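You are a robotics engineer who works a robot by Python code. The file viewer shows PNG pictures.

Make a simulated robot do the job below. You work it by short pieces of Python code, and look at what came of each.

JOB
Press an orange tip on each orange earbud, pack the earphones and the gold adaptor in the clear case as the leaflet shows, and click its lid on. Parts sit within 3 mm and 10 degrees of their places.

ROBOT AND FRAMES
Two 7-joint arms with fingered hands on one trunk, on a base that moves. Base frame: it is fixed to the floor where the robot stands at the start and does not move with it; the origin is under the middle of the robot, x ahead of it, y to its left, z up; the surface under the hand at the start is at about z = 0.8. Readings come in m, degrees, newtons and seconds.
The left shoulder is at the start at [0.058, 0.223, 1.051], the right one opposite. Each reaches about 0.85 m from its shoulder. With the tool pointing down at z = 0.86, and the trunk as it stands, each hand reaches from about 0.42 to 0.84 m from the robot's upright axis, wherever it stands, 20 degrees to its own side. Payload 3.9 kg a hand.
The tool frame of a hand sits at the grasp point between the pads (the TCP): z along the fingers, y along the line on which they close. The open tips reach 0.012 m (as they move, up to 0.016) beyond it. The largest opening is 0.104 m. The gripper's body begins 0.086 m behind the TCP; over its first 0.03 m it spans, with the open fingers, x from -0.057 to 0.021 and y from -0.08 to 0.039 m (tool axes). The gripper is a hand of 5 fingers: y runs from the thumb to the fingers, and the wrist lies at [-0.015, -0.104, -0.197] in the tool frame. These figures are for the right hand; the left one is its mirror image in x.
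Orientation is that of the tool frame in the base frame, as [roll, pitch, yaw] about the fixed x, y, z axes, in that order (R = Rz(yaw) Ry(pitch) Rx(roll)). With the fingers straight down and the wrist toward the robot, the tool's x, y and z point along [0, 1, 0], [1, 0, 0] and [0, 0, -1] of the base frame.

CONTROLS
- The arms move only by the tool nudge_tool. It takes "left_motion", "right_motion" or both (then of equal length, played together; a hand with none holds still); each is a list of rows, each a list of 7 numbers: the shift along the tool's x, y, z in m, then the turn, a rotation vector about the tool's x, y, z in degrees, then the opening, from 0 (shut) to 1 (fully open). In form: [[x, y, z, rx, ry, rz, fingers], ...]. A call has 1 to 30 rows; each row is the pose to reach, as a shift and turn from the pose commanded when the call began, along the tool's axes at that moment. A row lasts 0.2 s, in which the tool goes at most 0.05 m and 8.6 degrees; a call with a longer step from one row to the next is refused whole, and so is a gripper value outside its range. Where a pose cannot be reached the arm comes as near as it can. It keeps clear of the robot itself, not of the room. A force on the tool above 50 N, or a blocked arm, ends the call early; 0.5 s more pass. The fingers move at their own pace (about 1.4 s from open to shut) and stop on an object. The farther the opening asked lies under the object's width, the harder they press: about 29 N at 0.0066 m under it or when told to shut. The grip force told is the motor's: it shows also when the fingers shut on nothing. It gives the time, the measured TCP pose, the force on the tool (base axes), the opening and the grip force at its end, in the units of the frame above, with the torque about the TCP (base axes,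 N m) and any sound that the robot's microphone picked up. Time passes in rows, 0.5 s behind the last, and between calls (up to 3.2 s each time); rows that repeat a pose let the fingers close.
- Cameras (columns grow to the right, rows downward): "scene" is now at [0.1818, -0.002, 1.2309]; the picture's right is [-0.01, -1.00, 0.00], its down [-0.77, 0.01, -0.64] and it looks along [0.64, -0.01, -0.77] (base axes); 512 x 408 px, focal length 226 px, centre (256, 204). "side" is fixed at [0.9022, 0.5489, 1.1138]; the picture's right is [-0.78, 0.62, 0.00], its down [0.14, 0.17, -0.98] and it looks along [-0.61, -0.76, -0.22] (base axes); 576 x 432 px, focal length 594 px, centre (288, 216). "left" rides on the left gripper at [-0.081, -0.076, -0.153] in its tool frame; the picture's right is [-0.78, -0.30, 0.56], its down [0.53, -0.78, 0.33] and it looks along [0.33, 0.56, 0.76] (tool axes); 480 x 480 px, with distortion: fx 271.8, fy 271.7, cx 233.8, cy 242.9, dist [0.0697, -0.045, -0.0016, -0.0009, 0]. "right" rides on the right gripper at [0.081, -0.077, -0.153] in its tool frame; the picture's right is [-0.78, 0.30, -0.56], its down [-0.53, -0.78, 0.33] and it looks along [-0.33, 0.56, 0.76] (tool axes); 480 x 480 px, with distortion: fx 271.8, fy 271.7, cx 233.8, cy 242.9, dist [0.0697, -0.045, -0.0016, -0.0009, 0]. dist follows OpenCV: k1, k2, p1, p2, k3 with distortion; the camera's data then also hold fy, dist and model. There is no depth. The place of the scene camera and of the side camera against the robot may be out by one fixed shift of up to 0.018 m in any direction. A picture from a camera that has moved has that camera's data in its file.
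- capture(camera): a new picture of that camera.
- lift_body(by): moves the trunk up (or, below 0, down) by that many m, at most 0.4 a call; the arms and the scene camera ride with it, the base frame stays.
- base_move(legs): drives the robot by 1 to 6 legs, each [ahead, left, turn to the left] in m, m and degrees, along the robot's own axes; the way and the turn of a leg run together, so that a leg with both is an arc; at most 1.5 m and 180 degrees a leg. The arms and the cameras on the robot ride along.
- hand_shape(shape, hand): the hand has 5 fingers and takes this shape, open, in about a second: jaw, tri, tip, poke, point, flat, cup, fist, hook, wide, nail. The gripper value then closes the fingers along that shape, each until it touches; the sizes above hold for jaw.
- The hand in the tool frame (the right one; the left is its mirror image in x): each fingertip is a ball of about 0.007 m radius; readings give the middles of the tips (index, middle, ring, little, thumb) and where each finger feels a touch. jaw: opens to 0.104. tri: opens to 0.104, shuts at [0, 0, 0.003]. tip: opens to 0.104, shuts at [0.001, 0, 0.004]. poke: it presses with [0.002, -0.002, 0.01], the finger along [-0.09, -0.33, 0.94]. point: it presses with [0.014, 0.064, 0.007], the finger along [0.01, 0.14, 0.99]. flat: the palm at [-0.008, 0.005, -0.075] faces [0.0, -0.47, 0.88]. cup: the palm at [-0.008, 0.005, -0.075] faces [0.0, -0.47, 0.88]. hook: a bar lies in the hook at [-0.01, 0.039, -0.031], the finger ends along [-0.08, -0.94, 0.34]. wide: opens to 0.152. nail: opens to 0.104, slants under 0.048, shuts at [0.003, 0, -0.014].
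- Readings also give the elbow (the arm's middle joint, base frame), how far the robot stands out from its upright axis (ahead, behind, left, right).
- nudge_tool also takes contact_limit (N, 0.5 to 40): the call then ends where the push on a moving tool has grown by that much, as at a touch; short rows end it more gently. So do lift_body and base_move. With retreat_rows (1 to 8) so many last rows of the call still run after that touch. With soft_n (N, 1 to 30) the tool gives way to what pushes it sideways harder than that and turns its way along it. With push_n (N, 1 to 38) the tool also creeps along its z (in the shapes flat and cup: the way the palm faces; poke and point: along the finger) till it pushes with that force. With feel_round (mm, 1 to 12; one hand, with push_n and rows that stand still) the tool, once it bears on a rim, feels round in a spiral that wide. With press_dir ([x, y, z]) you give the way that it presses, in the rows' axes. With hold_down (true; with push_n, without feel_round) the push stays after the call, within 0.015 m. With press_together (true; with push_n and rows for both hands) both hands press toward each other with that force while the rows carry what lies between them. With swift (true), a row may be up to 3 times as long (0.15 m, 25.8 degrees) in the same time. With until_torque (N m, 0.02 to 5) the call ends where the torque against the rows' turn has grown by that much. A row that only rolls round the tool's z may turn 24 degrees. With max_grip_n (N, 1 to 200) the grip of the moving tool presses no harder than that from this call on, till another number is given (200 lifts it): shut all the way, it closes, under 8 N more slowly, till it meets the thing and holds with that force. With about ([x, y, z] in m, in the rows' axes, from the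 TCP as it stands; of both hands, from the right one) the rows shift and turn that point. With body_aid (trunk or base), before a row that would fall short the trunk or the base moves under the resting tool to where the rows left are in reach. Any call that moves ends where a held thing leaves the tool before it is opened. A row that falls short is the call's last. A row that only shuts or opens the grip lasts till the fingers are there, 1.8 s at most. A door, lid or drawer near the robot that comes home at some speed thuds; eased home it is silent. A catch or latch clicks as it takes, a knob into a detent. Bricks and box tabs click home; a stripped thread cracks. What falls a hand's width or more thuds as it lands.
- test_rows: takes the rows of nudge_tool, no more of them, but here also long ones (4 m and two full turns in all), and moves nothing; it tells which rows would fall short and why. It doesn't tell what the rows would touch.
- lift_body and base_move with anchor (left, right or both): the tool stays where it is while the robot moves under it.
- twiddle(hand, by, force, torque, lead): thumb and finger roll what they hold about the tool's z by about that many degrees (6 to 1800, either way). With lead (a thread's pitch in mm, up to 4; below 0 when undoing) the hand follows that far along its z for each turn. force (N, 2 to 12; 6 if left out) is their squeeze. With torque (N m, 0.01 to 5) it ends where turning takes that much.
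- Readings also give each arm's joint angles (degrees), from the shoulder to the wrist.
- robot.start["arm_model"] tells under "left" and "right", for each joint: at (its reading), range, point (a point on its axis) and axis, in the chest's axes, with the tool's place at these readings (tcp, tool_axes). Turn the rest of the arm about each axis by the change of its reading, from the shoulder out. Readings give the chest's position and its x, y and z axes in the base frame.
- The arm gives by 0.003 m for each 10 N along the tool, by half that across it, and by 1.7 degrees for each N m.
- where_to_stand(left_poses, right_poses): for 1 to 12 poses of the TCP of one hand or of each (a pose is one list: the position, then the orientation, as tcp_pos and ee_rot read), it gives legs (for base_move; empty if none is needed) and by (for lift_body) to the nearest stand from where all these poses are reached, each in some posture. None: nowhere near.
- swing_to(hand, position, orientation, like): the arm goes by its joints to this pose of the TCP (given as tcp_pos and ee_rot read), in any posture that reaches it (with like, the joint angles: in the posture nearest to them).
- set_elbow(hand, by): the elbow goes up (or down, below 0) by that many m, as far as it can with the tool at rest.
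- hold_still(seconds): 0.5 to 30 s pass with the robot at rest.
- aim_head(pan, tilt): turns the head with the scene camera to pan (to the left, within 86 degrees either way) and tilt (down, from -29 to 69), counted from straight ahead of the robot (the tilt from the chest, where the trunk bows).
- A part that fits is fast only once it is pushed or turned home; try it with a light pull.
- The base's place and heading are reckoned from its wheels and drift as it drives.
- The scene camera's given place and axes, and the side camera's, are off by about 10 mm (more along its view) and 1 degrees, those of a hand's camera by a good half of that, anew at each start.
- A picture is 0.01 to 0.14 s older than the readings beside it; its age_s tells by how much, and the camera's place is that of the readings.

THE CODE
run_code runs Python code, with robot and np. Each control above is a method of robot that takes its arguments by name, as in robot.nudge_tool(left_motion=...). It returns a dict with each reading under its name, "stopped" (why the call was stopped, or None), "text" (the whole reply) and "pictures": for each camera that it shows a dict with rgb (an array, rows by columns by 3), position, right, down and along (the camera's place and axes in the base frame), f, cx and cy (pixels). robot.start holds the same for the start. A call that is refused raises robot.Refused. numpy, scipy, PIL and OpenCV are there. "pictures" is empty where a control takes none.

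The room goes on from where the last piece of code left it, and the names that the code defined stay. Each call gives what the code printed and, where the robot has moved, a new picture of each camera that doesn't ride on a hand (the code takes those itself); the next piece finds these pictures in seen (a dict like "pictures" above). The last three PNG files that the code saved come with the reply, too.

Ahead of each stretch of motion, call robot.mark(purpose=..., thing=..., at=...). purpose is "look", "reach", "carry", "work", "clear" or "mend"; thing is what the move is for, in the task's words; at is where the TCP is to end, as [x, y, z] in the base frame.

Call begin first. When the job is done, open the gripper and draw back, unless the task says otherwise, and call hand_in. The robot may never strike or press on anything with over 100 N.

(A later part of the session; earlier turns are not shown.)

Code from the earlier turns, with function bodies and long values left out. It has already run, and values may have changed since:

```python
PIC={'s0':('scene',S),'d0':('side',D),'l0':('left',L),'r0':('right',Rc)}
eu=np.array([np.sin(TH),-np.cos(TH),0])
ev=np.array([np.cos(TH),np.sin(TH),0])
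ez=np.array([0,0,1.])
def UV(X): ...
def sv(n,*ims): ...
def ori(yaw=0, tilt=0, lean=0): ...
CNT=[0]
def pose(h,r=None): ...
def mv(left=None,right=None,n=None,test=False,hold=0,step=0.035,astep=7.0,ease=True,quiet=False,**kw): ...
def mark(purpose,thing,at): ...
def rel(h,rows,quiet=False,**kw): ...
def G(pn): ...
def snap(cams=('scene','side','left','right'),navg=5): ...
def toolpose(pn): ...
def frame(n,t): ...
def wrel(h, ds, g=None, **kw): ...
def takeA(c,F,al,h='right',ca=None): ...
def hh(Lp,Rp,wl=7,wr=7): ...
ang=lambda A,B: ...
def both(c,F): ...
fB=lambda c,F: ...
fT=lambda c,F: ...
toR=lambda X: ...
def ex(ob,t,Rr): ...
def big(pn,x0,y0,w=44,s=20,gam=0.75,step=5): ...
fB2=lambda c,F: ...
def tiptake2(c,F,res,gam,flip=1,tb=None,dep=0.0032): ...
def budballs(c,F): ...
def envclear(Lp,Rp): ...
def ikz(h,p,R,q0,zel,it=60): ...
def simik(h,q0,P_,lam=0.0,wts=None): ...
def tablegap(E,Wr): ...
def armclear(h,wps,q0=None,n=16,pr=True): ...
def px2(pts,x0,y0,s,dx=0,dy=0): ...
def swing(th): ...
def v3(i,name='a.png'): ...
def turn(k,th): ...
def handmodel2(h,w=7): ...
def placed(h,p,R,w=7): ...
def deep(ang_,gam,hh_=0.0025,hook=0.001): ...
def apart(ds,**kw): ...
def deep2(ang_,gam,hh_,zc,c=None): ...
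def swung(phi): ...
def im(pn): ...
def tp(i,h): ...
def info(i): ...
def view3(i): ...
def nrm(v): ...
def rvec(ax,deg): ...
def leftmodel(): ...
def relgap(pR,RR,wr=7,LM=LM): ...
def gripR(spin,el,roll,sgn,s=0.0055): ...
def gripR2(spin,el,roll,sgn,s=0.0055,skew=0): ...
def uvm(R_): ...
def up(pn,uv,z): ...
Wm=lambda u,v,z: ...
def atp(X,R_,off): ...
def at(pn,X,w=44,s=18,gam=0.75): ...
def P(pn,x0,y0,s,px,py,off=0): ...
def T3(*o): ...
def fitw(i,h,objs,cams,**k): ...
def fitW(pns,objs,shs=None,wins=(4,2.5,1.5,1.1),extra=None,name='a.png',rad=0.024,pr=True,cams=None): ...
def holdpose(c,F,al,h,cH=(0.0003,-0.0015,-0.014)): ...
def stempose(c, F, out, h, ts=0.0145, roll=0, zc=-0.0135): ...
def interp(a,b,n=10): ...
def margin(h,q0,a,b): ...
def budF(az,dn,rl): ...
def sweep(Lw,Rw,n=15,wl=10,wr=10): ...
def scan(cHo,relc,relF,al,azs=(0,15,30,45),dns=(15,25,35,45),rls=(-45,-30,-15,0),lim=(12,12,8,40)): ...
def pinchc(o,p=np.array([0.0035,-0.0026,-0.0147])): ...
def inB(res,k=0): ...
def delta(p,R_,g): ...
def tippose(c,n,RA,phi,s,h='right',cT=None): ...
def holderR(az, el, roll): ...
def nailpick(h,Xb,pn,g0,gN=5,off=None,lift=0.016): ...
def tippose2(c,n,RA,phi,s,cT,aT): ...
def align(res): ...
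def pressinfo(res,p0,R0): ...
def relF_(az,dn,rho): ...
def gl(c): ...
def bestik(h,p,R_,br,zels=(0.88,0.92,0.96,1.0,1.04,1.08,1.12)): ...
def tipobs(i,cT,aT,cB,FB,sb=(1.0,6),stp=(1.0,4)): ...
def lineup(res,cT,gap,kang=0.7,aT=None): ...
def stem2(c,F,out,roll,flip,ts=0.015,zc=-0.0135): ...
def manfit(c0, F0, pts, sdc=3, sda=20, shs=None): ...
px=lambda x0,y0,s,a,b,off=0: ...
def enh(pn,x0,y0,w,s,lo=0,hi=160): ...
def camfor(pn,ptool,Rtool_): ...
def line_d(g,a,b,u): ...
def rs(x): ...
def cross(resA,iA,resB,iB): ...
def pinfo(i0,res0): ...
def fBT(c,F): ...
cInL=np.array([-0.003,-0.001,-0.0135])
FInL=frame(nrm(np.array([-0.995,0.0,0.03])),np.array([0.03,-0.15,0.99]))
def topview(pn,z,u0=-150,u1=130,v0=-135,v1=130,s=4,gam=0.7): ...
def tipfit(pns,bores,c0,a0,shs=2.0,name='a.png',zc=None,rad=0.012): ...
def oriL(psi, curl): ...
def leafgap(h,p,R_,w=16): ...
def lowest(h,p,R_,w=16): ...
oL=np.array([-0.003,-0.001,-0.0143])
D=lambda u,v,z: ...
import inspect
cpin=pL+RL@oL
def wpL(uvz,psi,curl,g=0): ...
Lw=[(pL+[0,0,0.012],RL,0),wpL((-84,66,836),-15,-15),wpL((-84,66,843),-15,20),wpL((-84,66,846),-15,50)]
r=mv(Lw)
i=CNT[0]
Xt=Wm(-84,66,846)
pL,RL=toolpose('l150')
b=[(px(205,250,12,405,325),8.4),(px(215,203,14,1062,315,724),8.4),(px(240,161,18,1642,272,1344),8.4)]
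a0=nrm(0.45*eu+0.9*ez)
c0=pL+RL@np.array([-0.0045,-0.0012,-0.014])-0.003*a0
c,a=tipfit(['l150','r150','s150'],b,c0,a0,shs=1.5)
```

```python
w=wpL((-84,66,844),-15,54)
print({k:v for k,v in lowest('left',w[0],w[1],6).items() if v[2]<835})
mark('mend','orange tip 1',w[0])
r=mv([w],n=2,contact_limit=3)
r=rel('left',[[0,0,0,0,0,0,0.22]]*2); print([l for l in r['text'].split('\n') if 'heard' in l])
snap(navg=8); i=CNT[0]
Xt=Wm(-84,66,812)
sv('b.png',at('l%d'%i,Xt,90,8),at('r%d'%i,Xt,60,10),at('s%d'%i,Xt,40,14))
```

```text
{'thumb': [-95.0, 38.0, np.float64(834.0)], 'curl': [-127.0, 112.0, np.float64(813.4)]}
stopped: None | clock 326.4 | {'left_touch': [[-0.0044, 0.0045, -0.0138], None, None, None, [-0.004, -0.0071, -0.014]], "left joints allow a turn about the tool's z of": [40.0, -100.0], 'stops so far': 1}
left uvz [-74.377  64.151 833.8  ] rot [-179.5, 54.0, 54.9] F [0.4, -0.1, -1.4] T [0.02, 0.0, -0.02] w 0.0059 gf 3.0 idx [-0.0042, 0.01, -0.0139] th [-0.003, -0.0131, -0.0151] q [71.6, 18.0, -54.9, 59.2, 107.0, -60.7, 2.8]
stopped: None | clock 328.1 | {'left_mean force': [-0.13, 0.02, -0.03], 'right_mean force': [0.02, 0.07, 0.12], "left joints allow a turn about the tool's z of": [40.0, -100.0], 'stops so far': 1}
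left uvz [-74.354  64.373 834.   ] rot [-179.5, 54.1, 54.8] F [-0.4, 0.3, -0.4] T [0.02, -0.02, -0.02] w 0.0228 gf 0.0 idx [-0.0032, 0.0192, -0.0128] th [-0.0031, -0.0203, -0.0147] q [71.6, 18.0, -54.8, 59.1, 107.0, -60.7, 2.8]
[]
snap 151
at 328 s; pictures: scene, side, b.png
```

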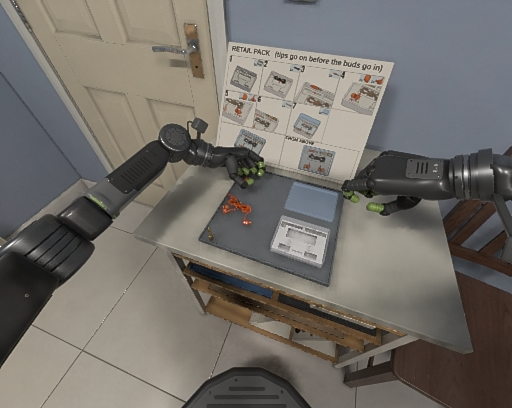

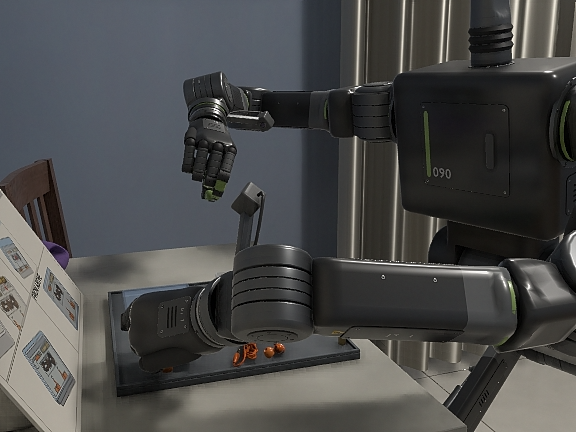

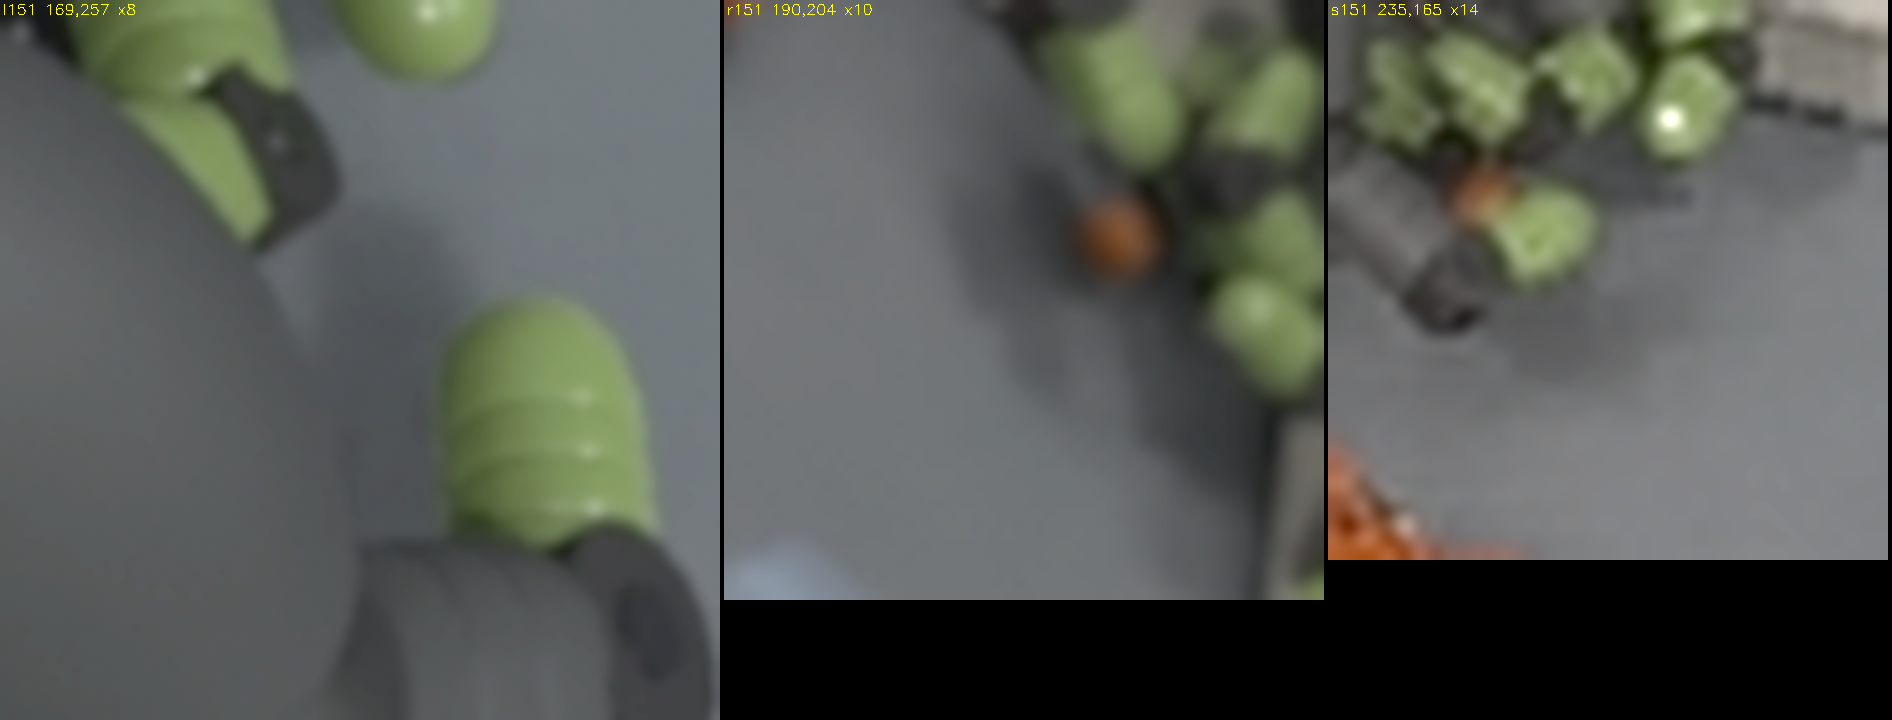

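```python
X=T3(P('r151',190,204,10,1120,240,724),P('s151',235,165,14,1483,195,1328),(G('d151'),(167,368)))
sv('b.png',at('r151',X,26,22,0.6),at('s151',X,20,28,0.6),at('d151',X,30,20,0.6))
```

```text
[-119.2   82.   812. ] [[-0.1, -0.1], [-0.1, 0.2], [-0.8, -0.4]]
at 328 s; pictures: b.png
```

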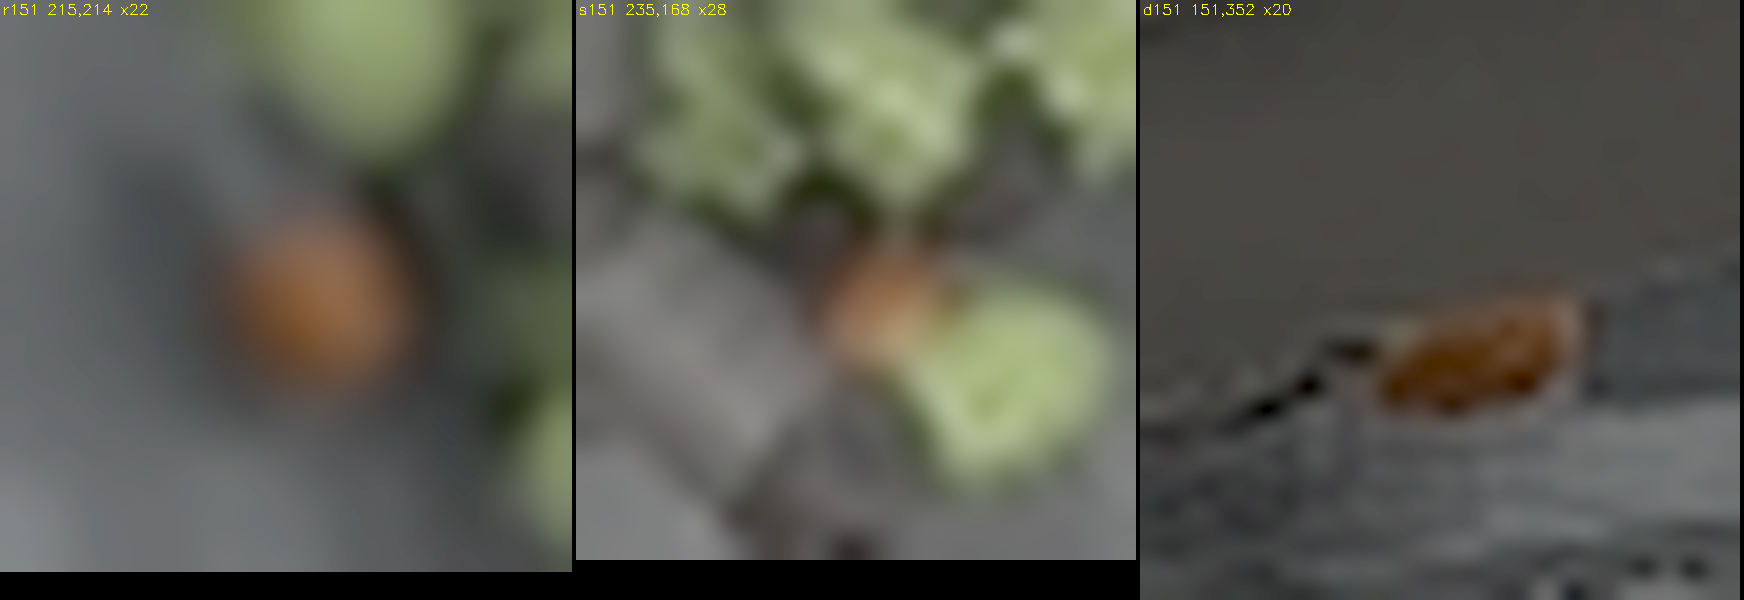

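```python
M=handmodel2('left',7)
for k,v in M.items(): print(k,len(v),(v.min(0)*1000).round(),(v.max(0)*1000).round())
for curl in (-80,-75,-70,-65,-60,-55,-50,-44,20,28,32,36,40,45,50):
    R_=oriL(0,curl); p=Wm(0,0,0)-R_@oL
    print(curl,{k:v for k,v in lowest('left',p,R_,7).items() if v[2]<12})
```

```text
index 13 [ -6.   9. -80.   7.] [ -2.  44. -14.  11.]
thumb 13 [ -5. -50. -85.   8.] [ -1. -12. -16.  18.]
curl 25 [ 11.  -5. -85.   9.] [ 46.  38. -32.  11.]
palm 21 [  -7. -140. -232.   17.] [ 41.  22. -92.  50.]
cam 5 [ -84. -100. -190.    8.] [ -40.  -82. -160.   24.]
inail 12 [-6.  5. -8.  1.] [ 0. 14. -8.  1.]
tnail 12 [ -6. -18.  -8.   1.] [ 2. -9. -8.  1.]
-80 {'index': [-0.0, 10.0, np.float64(-7.1)], 'thumb': [70.0, -49.0, np.float64(-7.7)], 'curl': [15.0, 6.0, np.float64(7.9)], 'palm': [77.0, 23.0, np.float64(-7.4)], 'cam': [158.0, -81.0, np.float64(-78.5)], 'inail': [-6.0, 6.0, np.float64(-5.5)], 'tnail': [-5.0, -8.0, np.float64(-5.4)]}
-75 {'index': [-0.0, 10.0, np.float64(-7.1)], 'thumb': [2.0, -30.0, np.float64(-7.4)], 'curl': [13.0, 6.0, np.float64(9.1)], 'palm': [76.0, 23.0, np.float64(-0.8)], 'cam': [162.0, -81.0, np.float64(-64.5)], 'inail': [-6.0, 6.0, np.float64(-6.0)], 'tnail': [-5.0, -8.0, np.float64(-5.9)]}
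-70 {'index': [-0.0, 10.0, np.float64(-7.1)], 'thumb': [2.0, -30.0, np.float64(-7.2)], 'curl': [12.0, 6.0, np.float64(10.2)], 'palm': [74.0, 23.0, np.float64(5.8)], 'cam': [165.0, -81.0, np.float64(-50.3)], 'inail': [-5.0, 6.0, np.float64(-6.5)], 'tnail': [-5.0, -8.0, np.float64(-6.3)]}
-65 {'index': [-0.0, 10.0, np.float64(-7.1)], 'thumb': [2.0, -30.0, np.float64(-7.0)], 'curl': [10.0, 6.0, np.float64(11.2)], 'cam': [166.0, -81.0, np.float64(-35.8)], 'inail': [-5.0, 15.0, np.float64(-6.9)], 'tnail': [-4.0, -8.0, np.float64(-6.7)]}
-60 {'index': [-0.0, 10.0, np.float64(-7.2)], 'thumb': [1.0, -11.0, np.float64(-7.0)], 'cam': [167.0, -81.0, np.float64(-21.3)], 'inail': [-4.0, 6.0, np.float64(-7.3)], 'tnail': [-4.0, -8.0, np.float64(-7.0)]}
-55 {'index': [-0.0, 10.0, np.float64(-7.2)], 'thumb': [1.0, -11.0, np.float64(-6.9)], 'cam': [166.0, -81.0, np.float64(-6.8)], 'inail': [-3.0, 6.0, np.float64(-7.6)], 'tnail': [-3.0, -10.0, np.float64(-7.3)]}
-50 {'index': [-0.0, 10.0, np.float64(-7.2)], 'thumb': [1.0, -12.0, np.float64(-6.8)], 'cam': [164.0, -81.0, np.float64(7.6)], 'inail': [-3.0, 6.0, np.float64(-7.9)], 'tnail': [-2.0, -8.0, np.float64(-7.5)]}
-44 {'index': [-0.0, 10.0, np.float64(-7.2)], 'thumb': [0.0, -12.0, np.float64(-6.8)], 'inail': [-2.0, 6.0, np.float64(-8.2)], 'tnail': [-2.0, -8.0, np.float64(-7.7)]}
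20 {'index': [-1.0, 25.0, np.float64(-7.7)], 'thumb': [-3.0, -30.0, np.float64(-8.1)], 'curl': [-36.0, 39.0, np.float64(-1.1)], 'inail': [-1.0, 6.0, np.float64(-8.4)], 'tnail': [-2.0, -8.0, np.float64(-8.2)]}
28 {'index': [-1.0, 25.0, np.float64(-7.9)], 'thumb': [-3.0, -30.0, np.float64(-8.6)], 'curl': [-37.0, 39.0, np.float64(-6.2)], 'inail': [0.0, 6.0, np.float64(-8.5)], 'tnail': [-1.0, -8.0, np.float64(-8.4)]}
32 {'index': [-1.0, 25.0, np.float64(-7.9)], 'thumb': [-3.0, -30.0, np.float64(-8.8)], 'curl': [-58.0, 33.0, np.float64(-8.9)], 'inail': [1.0, 6.0, np.float64(-8.4)], 'tnail': [-1.0, -8.0, np.float64(-8.5)]}
36 {'index': [-1.0, 25.0, np.float64(-8.0)], 'thumb': [-3.0, -30.0, np.float64(-9.0)], 'curl': [-58.0, 33.0, np.float64(-13.0)], 'inail': [1.0, 6.0, np.float64(-8.4)], 'tnail': [-0.0, -8.0, np.float64(-8.5)]}
40 {'index': [-1.0, 25.0, np.float64(-8.1)], 'thumb': [-3.0, -30.0, np.float64(-9.2)], 'curl': [-57.0, 33.0, np.float64(-17.0)], 'inail': [2.0, 6.0, np.float64(-8.3)], 'tnail': [0.0, -8.0, np.float64(-8.5)]}
45 {'index': [-1.0, 25.0, np.float64(-8.2)], 'thumb': [-3.0, -30.0, np.float64(-9.5)], 'curl': [-56.0, 33.0, np.float64(-21.9)], 'palm': [-86.0, 23.0, np.float64(6.8)], 'inail': [2.0, 6.0, np.float64(-8.1)], 'tnail': [1.0, -8.0, np.float64(-8.4)]}
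50 {'index': [-1.0, 25.0, np.float64(-8.3)], 'thumb': [-3.0, -30.0, np.float64(-9.8)], 'curl': [-55.0, 33.0, np.float64(-26.8)], 'palm': [-88.0, 23.0, np.float64(-0.8)], 'inail': [3.0, 6.0, np.float64(-7.9)], 'tnail': [2.0, -8.0, np.float64(-8.3)]}
at 328 s; pictures: none, as the robot has not moved
```

```python
Lw=[wpL((-88,68,858),-15,35,0.22),wpL((-112,76,848),-15,0,0.2)]
armclear('left',Lw); sweep(Lw,None)
mark('mend','orange tip 1',Lw[-1][0])
r=mv(Lw)
snap(navg=8); i=CNT[0]
sv('b.png',at('l%d'%i,X,60,10,0.6),at('r%d'%i,X,22,18,0.6),at('s%d'%i,X,20,18,0.6),at('d%d'%i,X,30,18,0.6))
```

```text
left forearm-table min 71 (row 0) end 152 | margin min 41 end 42 | elbow z end 1.001 [ 90.  20. -78.  78.  65. -62.  24.]
hands [234, 234, 233, 230, 221, 212, 202, 193, 183, 174, 165, 157, 150, 143, 138] Lcam-Rindex
env [10, 15, 21, 27, 33, np.float64(37.83952301159221), np.float64(37.69038581015599), np.float64(37.65830638344672), np.float64(37.60985478622794), 37, 36, 35, 34, 33, 32]
stopped: None | clock 330.6 | {"left joints allow a turn about the tool's z of": [70.0, -120.0], 'stops so far': 1}
left uvz [-114.005   77.078  832.8  ] rot [179.8, -0.2, 54.4] F [0.5, 0.1, 0.8] T [-0.02, -0.01, -0.01] w 0.0217 gf 0.0 idx [-0.0026, 0.0181, -0.013] th [-0.0026, -0.0187, -0.0156] q [89.1, 20.5, -78.1, 79.2, 64.3, -61.7, 24.5]
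snap 152
at 331 s; pictures: scene, side, b.png
```

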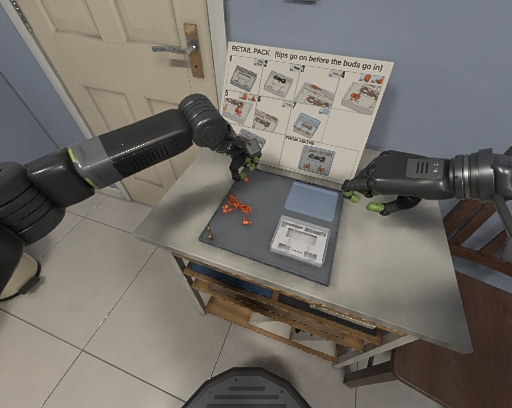

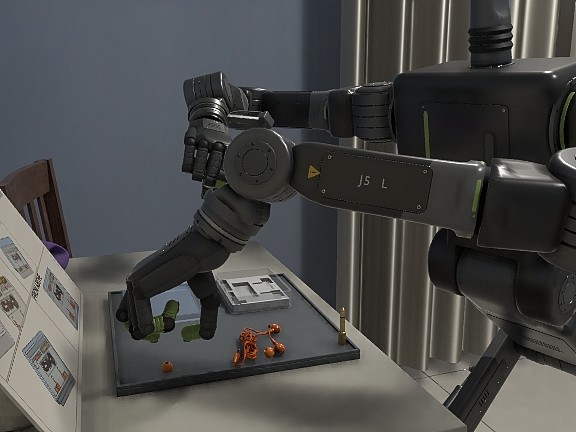

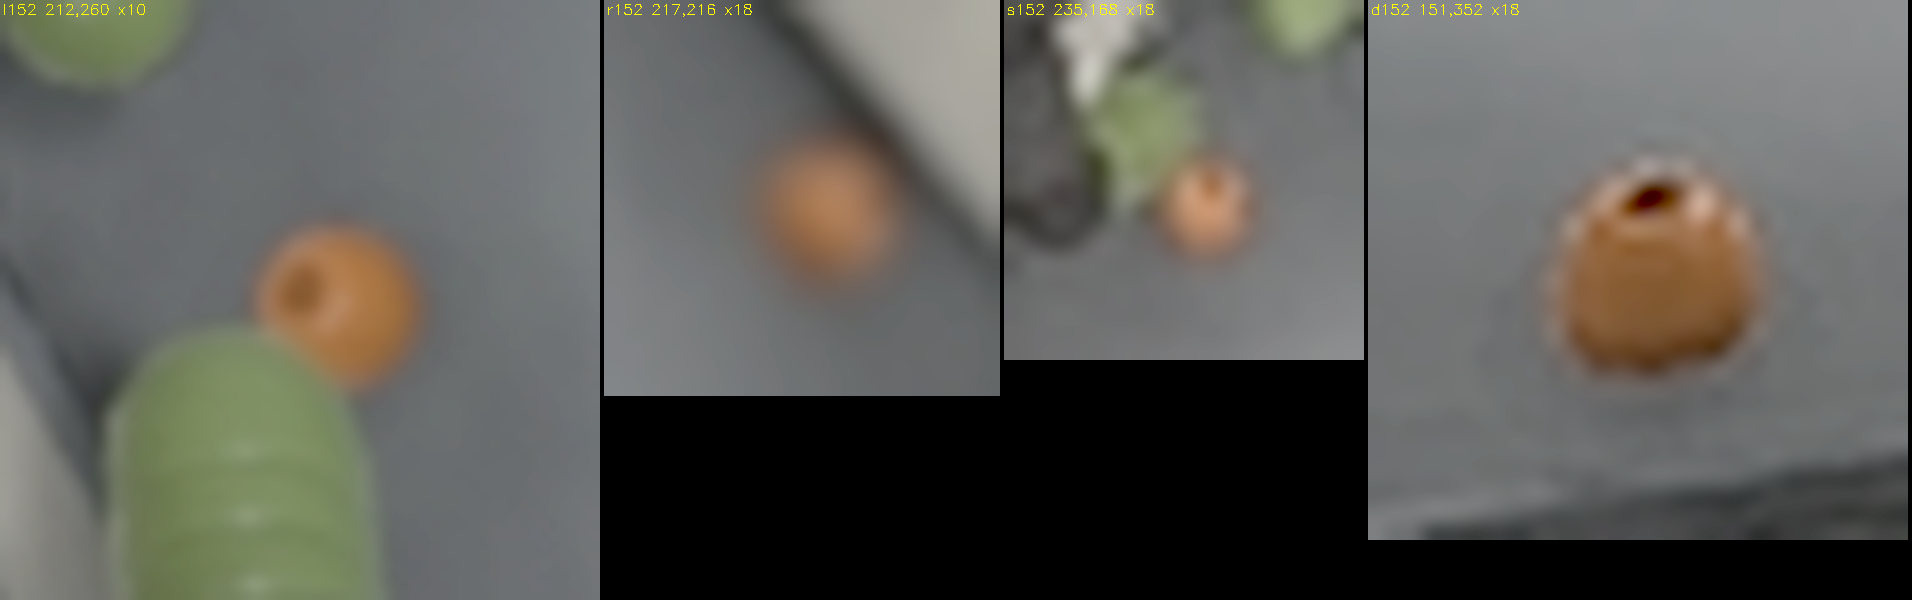

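```python
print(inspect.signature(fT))
def upr(o): 
    c,F=o[-1]; return np.r_[(c[2]-0.8081)*1000/0.3,(F[:,0]@eu)/0.02,(F[:,0]@ev)/0.02]
o=fitW(['l152','d152','r152'],[(fT,Wm(-119,82,808.1),frame(ez,eu),3,3)],shs=[0.5,2,2],extra=upr,rad=0.014)
X1=o[0][0]
def rimgap(h,p,R_,w=14):
    M=np.vstack(list(placed(h,p,R_,w).values())); U=UV(M[:,:3])*1000; z=M[:,2]*1000; r=M[:,3]*1000
    du=np.maximum(137-np.abs(U[:,0]),0); dv=np.maximum(130-np.abs(U[:,1]),0); d=np.minimum(du,dv)
    return np.min(np.hypot(d,np.maximum(z-811.5,0))-r)
for yaw in (-15,-10,-5,0,5):
    R_=ori(yaw); print(yaw,rimgap('left',X1-R_@np.array([-0.003,-0.0012,-0.0068]),R_))
for yaw in (0,10,20,30,40,65):
    R_=ori(yaw); print('R',yaw,rimgap('right',X1-R_@np.array([0.003,-0.0012,-0.0068]),R_))
```

```text
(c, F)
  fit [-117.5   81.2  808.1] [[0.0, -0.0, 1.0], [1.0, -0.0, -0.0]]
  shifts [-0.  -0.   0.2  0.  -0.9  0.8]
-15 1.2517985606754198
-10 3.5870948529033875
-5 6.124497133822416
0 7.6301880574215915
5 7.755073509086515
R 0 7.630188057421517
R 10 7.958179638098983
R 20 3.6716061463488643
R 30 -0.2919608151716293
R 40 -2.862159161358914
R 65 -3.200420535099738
at 331 s; pictures: a.png
```

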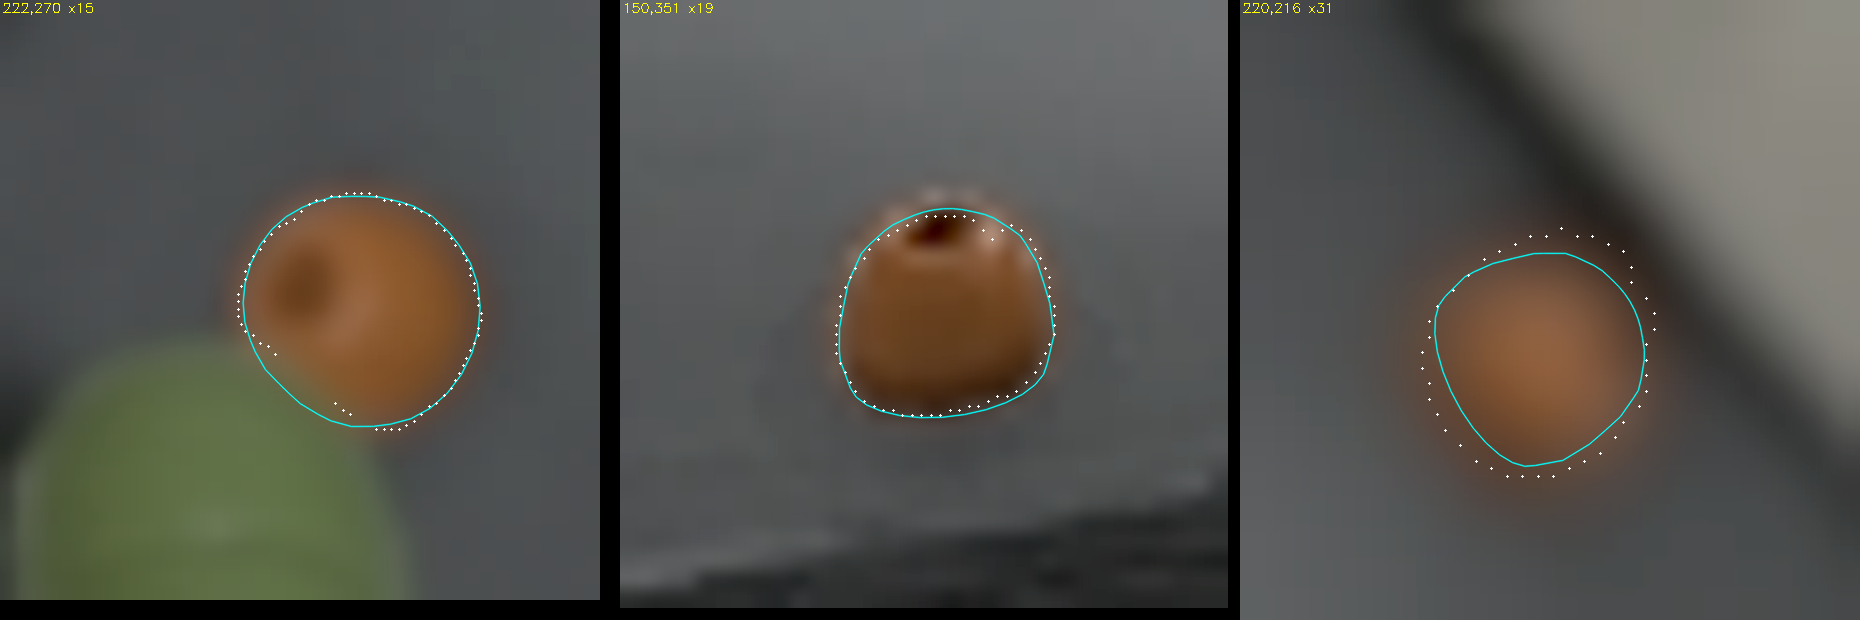

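```python
Fh=budF(20,47,-38); print(uvm(Fh))
try: print(uvm(FInL), cInL*1000)
except Exception as e: print(e)
print(FInL.round(2))
for c_ in ((-92,-25,866),(-80,-35,866),(-75,-40,860)):
  for nm,RH_ in (('ho',Fh@FInL.T),('press',holderR(-16,61,0))):
    pH=Wm(*c_)-RH_@np.array([-0.0032,-0.0008,-0.0135])
    for yaw in (10,20,65):
        R_=ori(yaw); print(c_,nm,yaw,hh((pH,RH_),(X1-R_@np.array([0.003,-0.0012,-0.0068]),R_),8,14)[:2])
```

```text
[[ 0.69 -0.59  0.42]
 [ 0.64  0.23 -0.73]
 [ 0.33  0.78  0.54]]
[[ 0.35 -0.94  0.03]
 [ 0.13  0.08  0.99]
 [-0.93 -0.35  0.15]] [ -3.   -1.  -13.5]
[[-1.    0.03  0.  ]
 [ 0.   -0.15  0.99]
 [ 0.03  0.99  0.15]]
(-92, -25, 866) ho 10 [(np.float64(-7.6), 'Lcurl-Rthumb'), (np.float64(6.0), 'Lindex-Rpalm')]
(-92, -25, 866) ho 20 [(np.float64(-1.8), 'Lcurl-Rthumb'), (np.float64(0.5), 'Lpalm-Rcam')]
(-92, -25, 866) ho 65 [(np.float64(22.2), 'Lindex-Rcam'), (np.float64(27.5), 'Lpalm-Rcam')]
(-92, -25, 866) press 10 [(np.float64(-16.8), 'Lindex-Rthumb'), (np.float64(-5.8), 'Lcurl-Rthumb')]
(-92, -25, 866) press 20 [(np.float64(-14.1), 'Lindex-Rthumb'), (np.float64(-4.4), 'Lcurl-Rthumb')]
(-92, -25, 866) press 65 [(np.float64(15.6), 'Lindex-Rthumb'), (np.float64(27.3), 'Lcurl-Rthumb')]
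(-80, -35, 866) ho 10 [(np.float64(1.1), 'Lcurl-Rthumb'), (np.float64(7.6), 'Lindex-Rpalm')]
(-80, -35, 866) ho 20 [(np.float64(2.8), 'Lcurl-Rthumb'), (np.float64(6.0), 'Lpalm-Rcam')]
(-80, -35, 866) ho 65 [(np.float64(13.2), 'Lindex-Rcam'), (np.float64(19.6), 'Lpalm-Rcam')]
(-80, -35, 866) press 10 [(np.float64(-6.4), 'Lindex-Rthumb'), (np.float64(1.9), 'Lcurl-Rthumb')]
(-80, -35, 866) press 20 [(np.float64(-5.8), 'Lindex-Rthumb'), (np.float64(6.0), 'Lcurl-Rthumb')]
(-80, -35, 866) press 65 [(np.float64(21.1), 'Lindex-Rthumb'), (np.float64(30.6), 'Lcurl-Rthumb')]
(-75, -40, 860) ho 10 [(np.float64(5.7), 'Lcurl-Rthumb'), (np.float64(14.4), 'Lindex-Rpalm')]
(-75, -40, 860) ho 20 [(np.float64(7.5), 'Lcurl-Rthumb'), (np.float64(14.6), 'Lpalm-Rcam')]
(-75, -40, 860) ho 65 [(np.float64(15.8), 'Lindex-Rcam'), (np.float64(20.8), 'Lpalm-Rcam')]
(-75, -40, 860) press 10 [(np.float64(-3.0), 'Lindex-Rthumb'), (np.float64(6.4), 'Lcurl-Rthumb')]
(-75, -40, 860) press 20 [(np.float64(-0.3), 'Lindex-Rthumb'), (np.float64(10.9), 'Lcurl-Rthumb')]
(-75, -40, 860) press 65 [(np.float64(26.6), 'Lindex-Rthumb'), (np.float64(35.7), 'Lcurl-Rthumb')]
at 331 s; pictures: none, as the robot has not moved
```

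```python
def camoff(h,i):  # reported pose minus camera-implied pose
    return pose(h)[0]-toolpose(h[0]+str(i))[0]
off=camoff('left',152); print(off*1000)
Rk=ori(-4); offL=np.array([-0.003,-0.0012,-0.0068])
pk=X1-Rk@offL+off
mark('mend','orange tip 1',pk)
r=mv([(pk+[0,0,0.011],Rk,0.15)],n=3)
snap(navg=6); i=CNT[0]
o=fitW(['l%d'%i,'d%d'%i],[(fT,X1,frame(ez,eu),2,3)],shs=[0.5,2],extra=upr,rad=0.014)
pL,RL=toolpose('l%d'%i); print(RL.T@(o[0][0]-pL)*1000, r['left_fingertips'][0],r['left_fingertips'][4])
```

```text
[ 0.64  -1.15  -0.536]
stopped: None | clock 331.7 | {"left joints allow a turn about the tool's z of": [80.0, -100.0], 'stops so far': 1}
left uvz [-119.192   82.601  812.8  ] rot [-179.9, -0.1, 65.2] F [0.1, 0.0, -0.4] T [-0.01, -0.02, -0.05] w 0.015 gf 0.1 idx [-0.0028, 0.014, -0.0138] th [-0.003, -0.0154, -0.0153] q [87.6, 18.8, -79.5, 78.6, 56.1, -63.7, 37.7]
snap 153
  fit [-118.6   83.8  808.2] [[0.0, 0.0, 1.0], [1.0, -0.0, -0.0]]
  shifts [ 0.2  0.1 -2.   0.7]
[-2.219 -1.305  5.81 ] [-0.0028, 0.014, -0.0138] [-0.003, -0.0154, -0.0153]
at 332 s; pictures: scene, side, a.png
```

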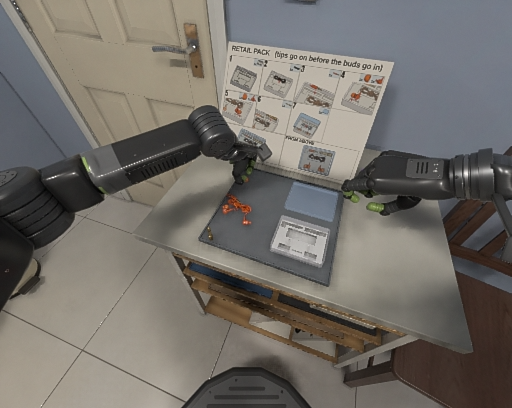

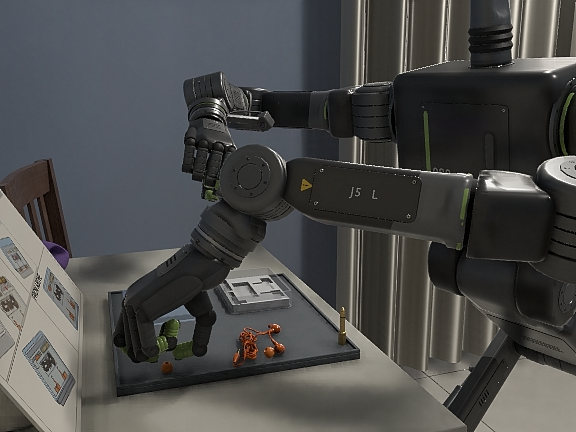

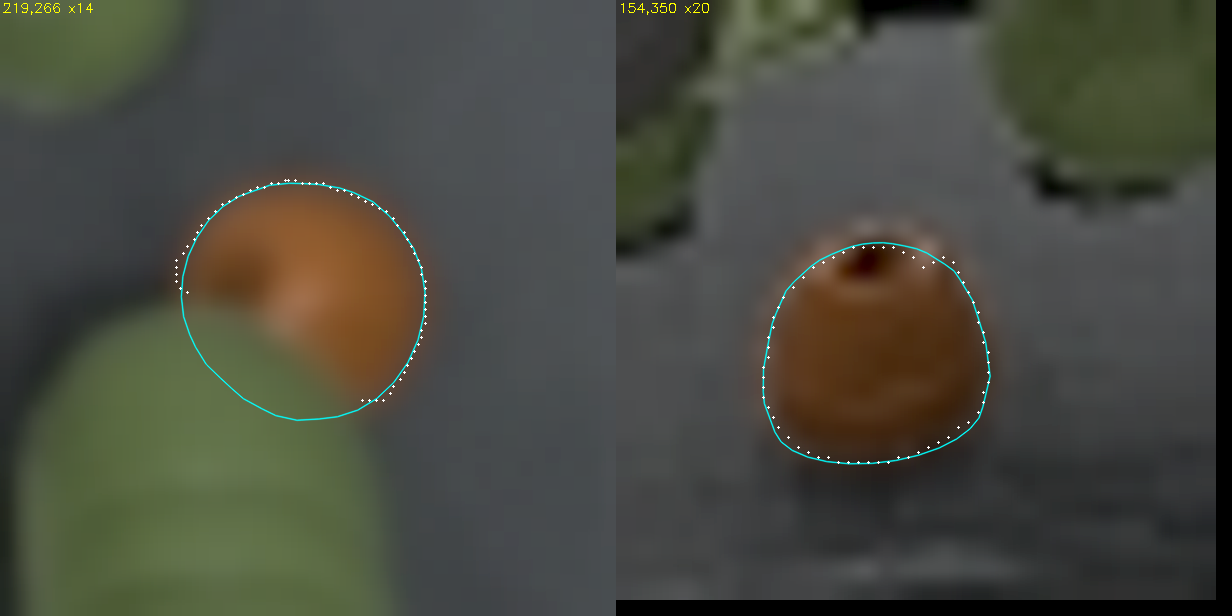

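```python
r=nailpick('left',o[0][0],'l%d'%i,0.15)
r=rel('left',[[0]*7]*3,max_grip_n=5,push_n=2.5); print(r['left_touch'])
snap(navg=6); i=CNT[0]
sv('b.png',big('l%d'%i,205,250,60,12,gam=0.7),at('d%d'%i,X1,44,14,0.6))
```

```text
d [ 0.781 -0.105 12.61 ]
stopped: stopped in row 5 (left hand): the force on the tool changed by as much as was asked; the commanded pose now lies on the row's line, as far along as the tool got | clock 333.2 | {"left joints allow a turn about the tool's z of": [80.0, -100.0], 'stops so far': 1, 'stopped in row 5 (left hand)': "the force on the tool changed by as much as was asked; the commanded pose now lies on the row's line, as far along as the tool got"}
left uvz [-121.032   83.509  801.5  ] rot [-179.9, -0.1, 65.1] F [0.5, -0.3, -0.3] T [-0.02, 0.01, 0.02] w 0.0149 gf 0.0 idx [-0.0032, 0.0153, -0.0127] th [-0.0032, -0.0158, -0.015] q [86.5, 18.8, -79.6, 78.0, 55.3, -62.7, 37.4]
stopped: None | clock 335.1 | {'left_mean force': [0.49, 0.54, 2.59], 'left_touch': [[-0.0028, 0.0053, -0.0095], None, None, None, [-0.0021, -0.0069, -0.01]], 'right_mean force': [-0.09, 0.04, -0.24], "left joints allow a turn about the tool's z of": [80.0, -100.0], 'stops so far': 1}
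left uvz [-120.999   84.27   800.3  ] rot [179.9, 0.0, 65.1] F [-0.4, -0.2, 2.3] T [-0.02, 0.01, 0.02] w 0.0068 gf 4.6 idx [-0.0043, 0.0092, -0.0135] th [-0.0027, -0.0121, -0.0157] q [86.4, 18.7, -79.6, 78.0, 55.1, -62.6, 37.5]
[[-0.0028, 0.0053, -0.0095], None, None, None, [-0.0021, -0.0069, -0.01]]
snap 154
at 335 s; pictures: scene, side, b.png
```

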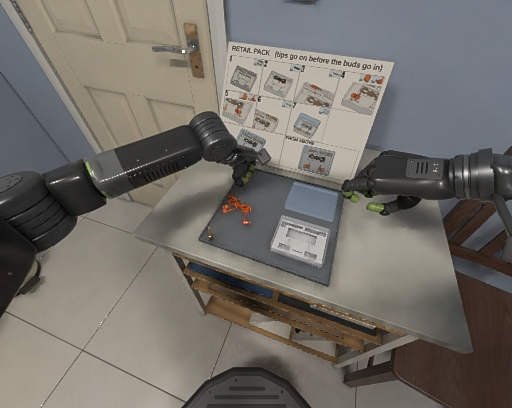

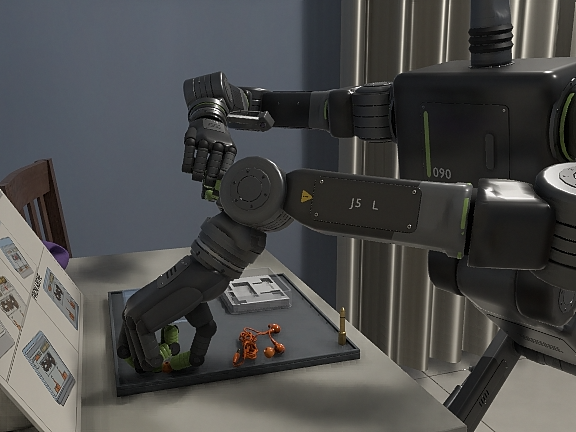

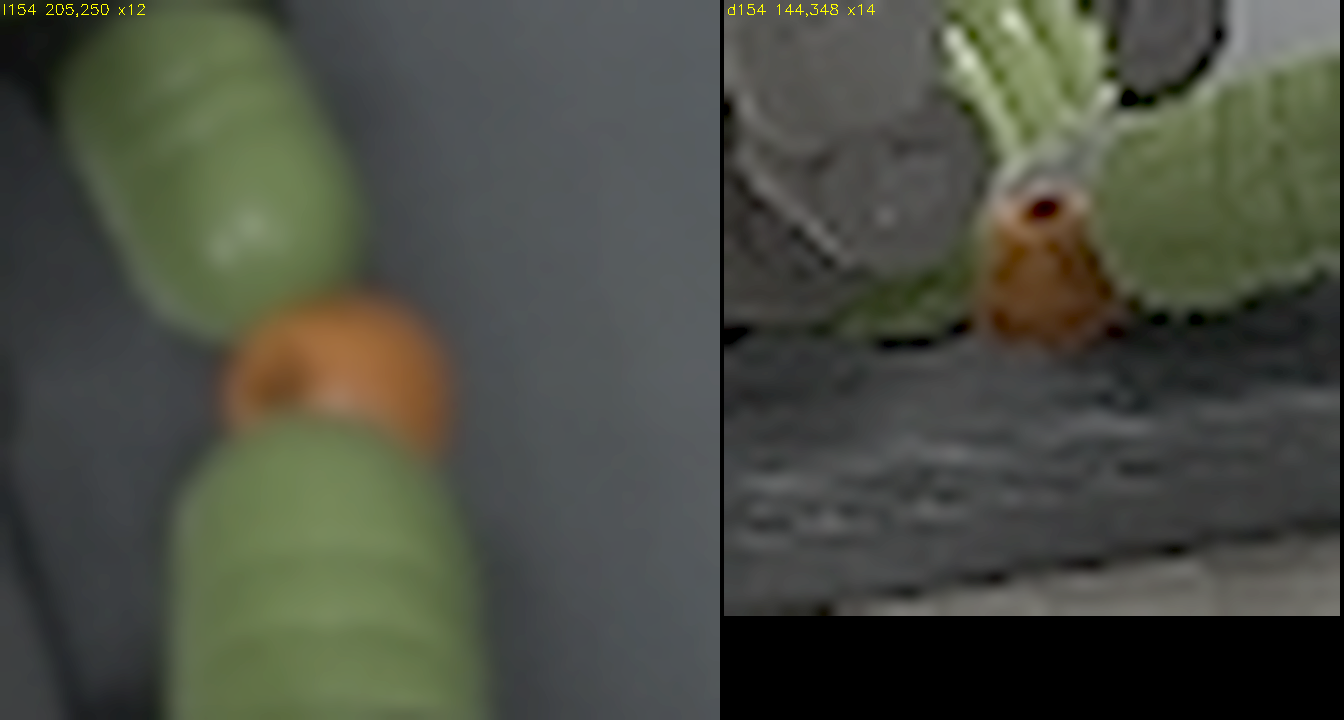

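```python
pL,RL=pose('left'); dd=D(42,-11,0)
mark('mend','orange tip 1',pL+dd)
r=wrel('left',[D(0,0,4),D(6,-2,6),dd*0.55+D(0,0,6),dd+D(0,0,4)],0); print(r['left_touch'])
r=wrel('left',[D(0,0,-2.5),D(0,0,-4),D(0,0,-6)],0,contact_limit=1.8)
r=rel('left',[[0,0,0,0,0,0,0.16]]*2)
snap(navg=6); i=CNT[0]
X1=Wm(-76,73,808.1)
sv('b.png',big('l%d'%i,205,250,60,12,gam=0.7),at('d%d'%i,X1,44,14,0.6))
sv('a.png',topview('s%d'%i,813,-150,0,-100,100,5))
```

```text
stopped: None | clock 336.5 | {'left_touch': [[-0.0016, 0.004, -0.0095], None, None, None, [-0.0018, -0.0068, -0.0095]], "left joints allow a turn about the tool's z of": [80.0, -100.0], 'stops so far': 1}
left uvz [-78.787  72.426 803.9  ] rot [-179.9, 0.0, 65.0] F [-0.7, -0.6, 0.3] T [0.03, 0.02, 0.0] w 0.0061 gf 4.9 idx [-0.0043, 0.0092, -0.0135] th [-0.002, -0.0122, -0.0144] q [86.2, 15.7, -80.0, 81.7, 51.8, -66.2, 43.8]
[[-0.0016, 0.004, -0.0095], None, None, None, [-0.0018, -0.0068, -0.0095]]
stopped: stopped in row 3 (left hand): the force on the tool changed by as much as was asked; the commanded pose now lies on the row's line, as far along as the tool got | clock 337.6 | {'left_touch': [[-0.0022, 0.0045, -0.0093], None, None, None, [-0.0021, -0.0069, -0.0099]], "left joints allow a turn about the tool's z of": [80.0, -100.0], 'stops so far': 1, 'stopped in row 3 (left hand)': "the force on the tool changed by as much as was asked; the commanded pose now lies on the row's line, as far along as the tool got"}
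left uvz [-78.706  72.778 800.5  ] rot [-180.0, 0.1, 65.0] F [0.5, 0.2, 1.2] T [0.01, -0.01, -0.02] w 0.0061 gf 4.6 idx [-0.0043, 0.0092, -0.0135] th [-0.002, -0.0128, -0.0148] q [85.9, 15.7, -80.0, 81.6, 51.6, -65.9, 43.8]
stopped: None | clock 338.7 | {'left_mean force': [-0.27, 0.05, 0.61], 'right_mean force': [0.13, -0.09, -0.05], "left joints allow a turn about the tool's z of": [80.0, -100.0], 'stops so far': 1}
left uvz [-77.571  72.886 802.   ] rot [-179.9, 0.1, 65.0] F [-0.4, -0.6, 0.0] T [-0.01, 0.0, 0.0] w 0.0157 gf 0.0 idx [-0.0027, 0.0139, -0.0143] th [-0.0019, -0.0158, -0.0151] q [85.9, 15.5, -80.1, 81.5, 51.5, -66.0, 43.8]
snap 155
at 339 s; pictures: scene, side, b.png, a.png
```

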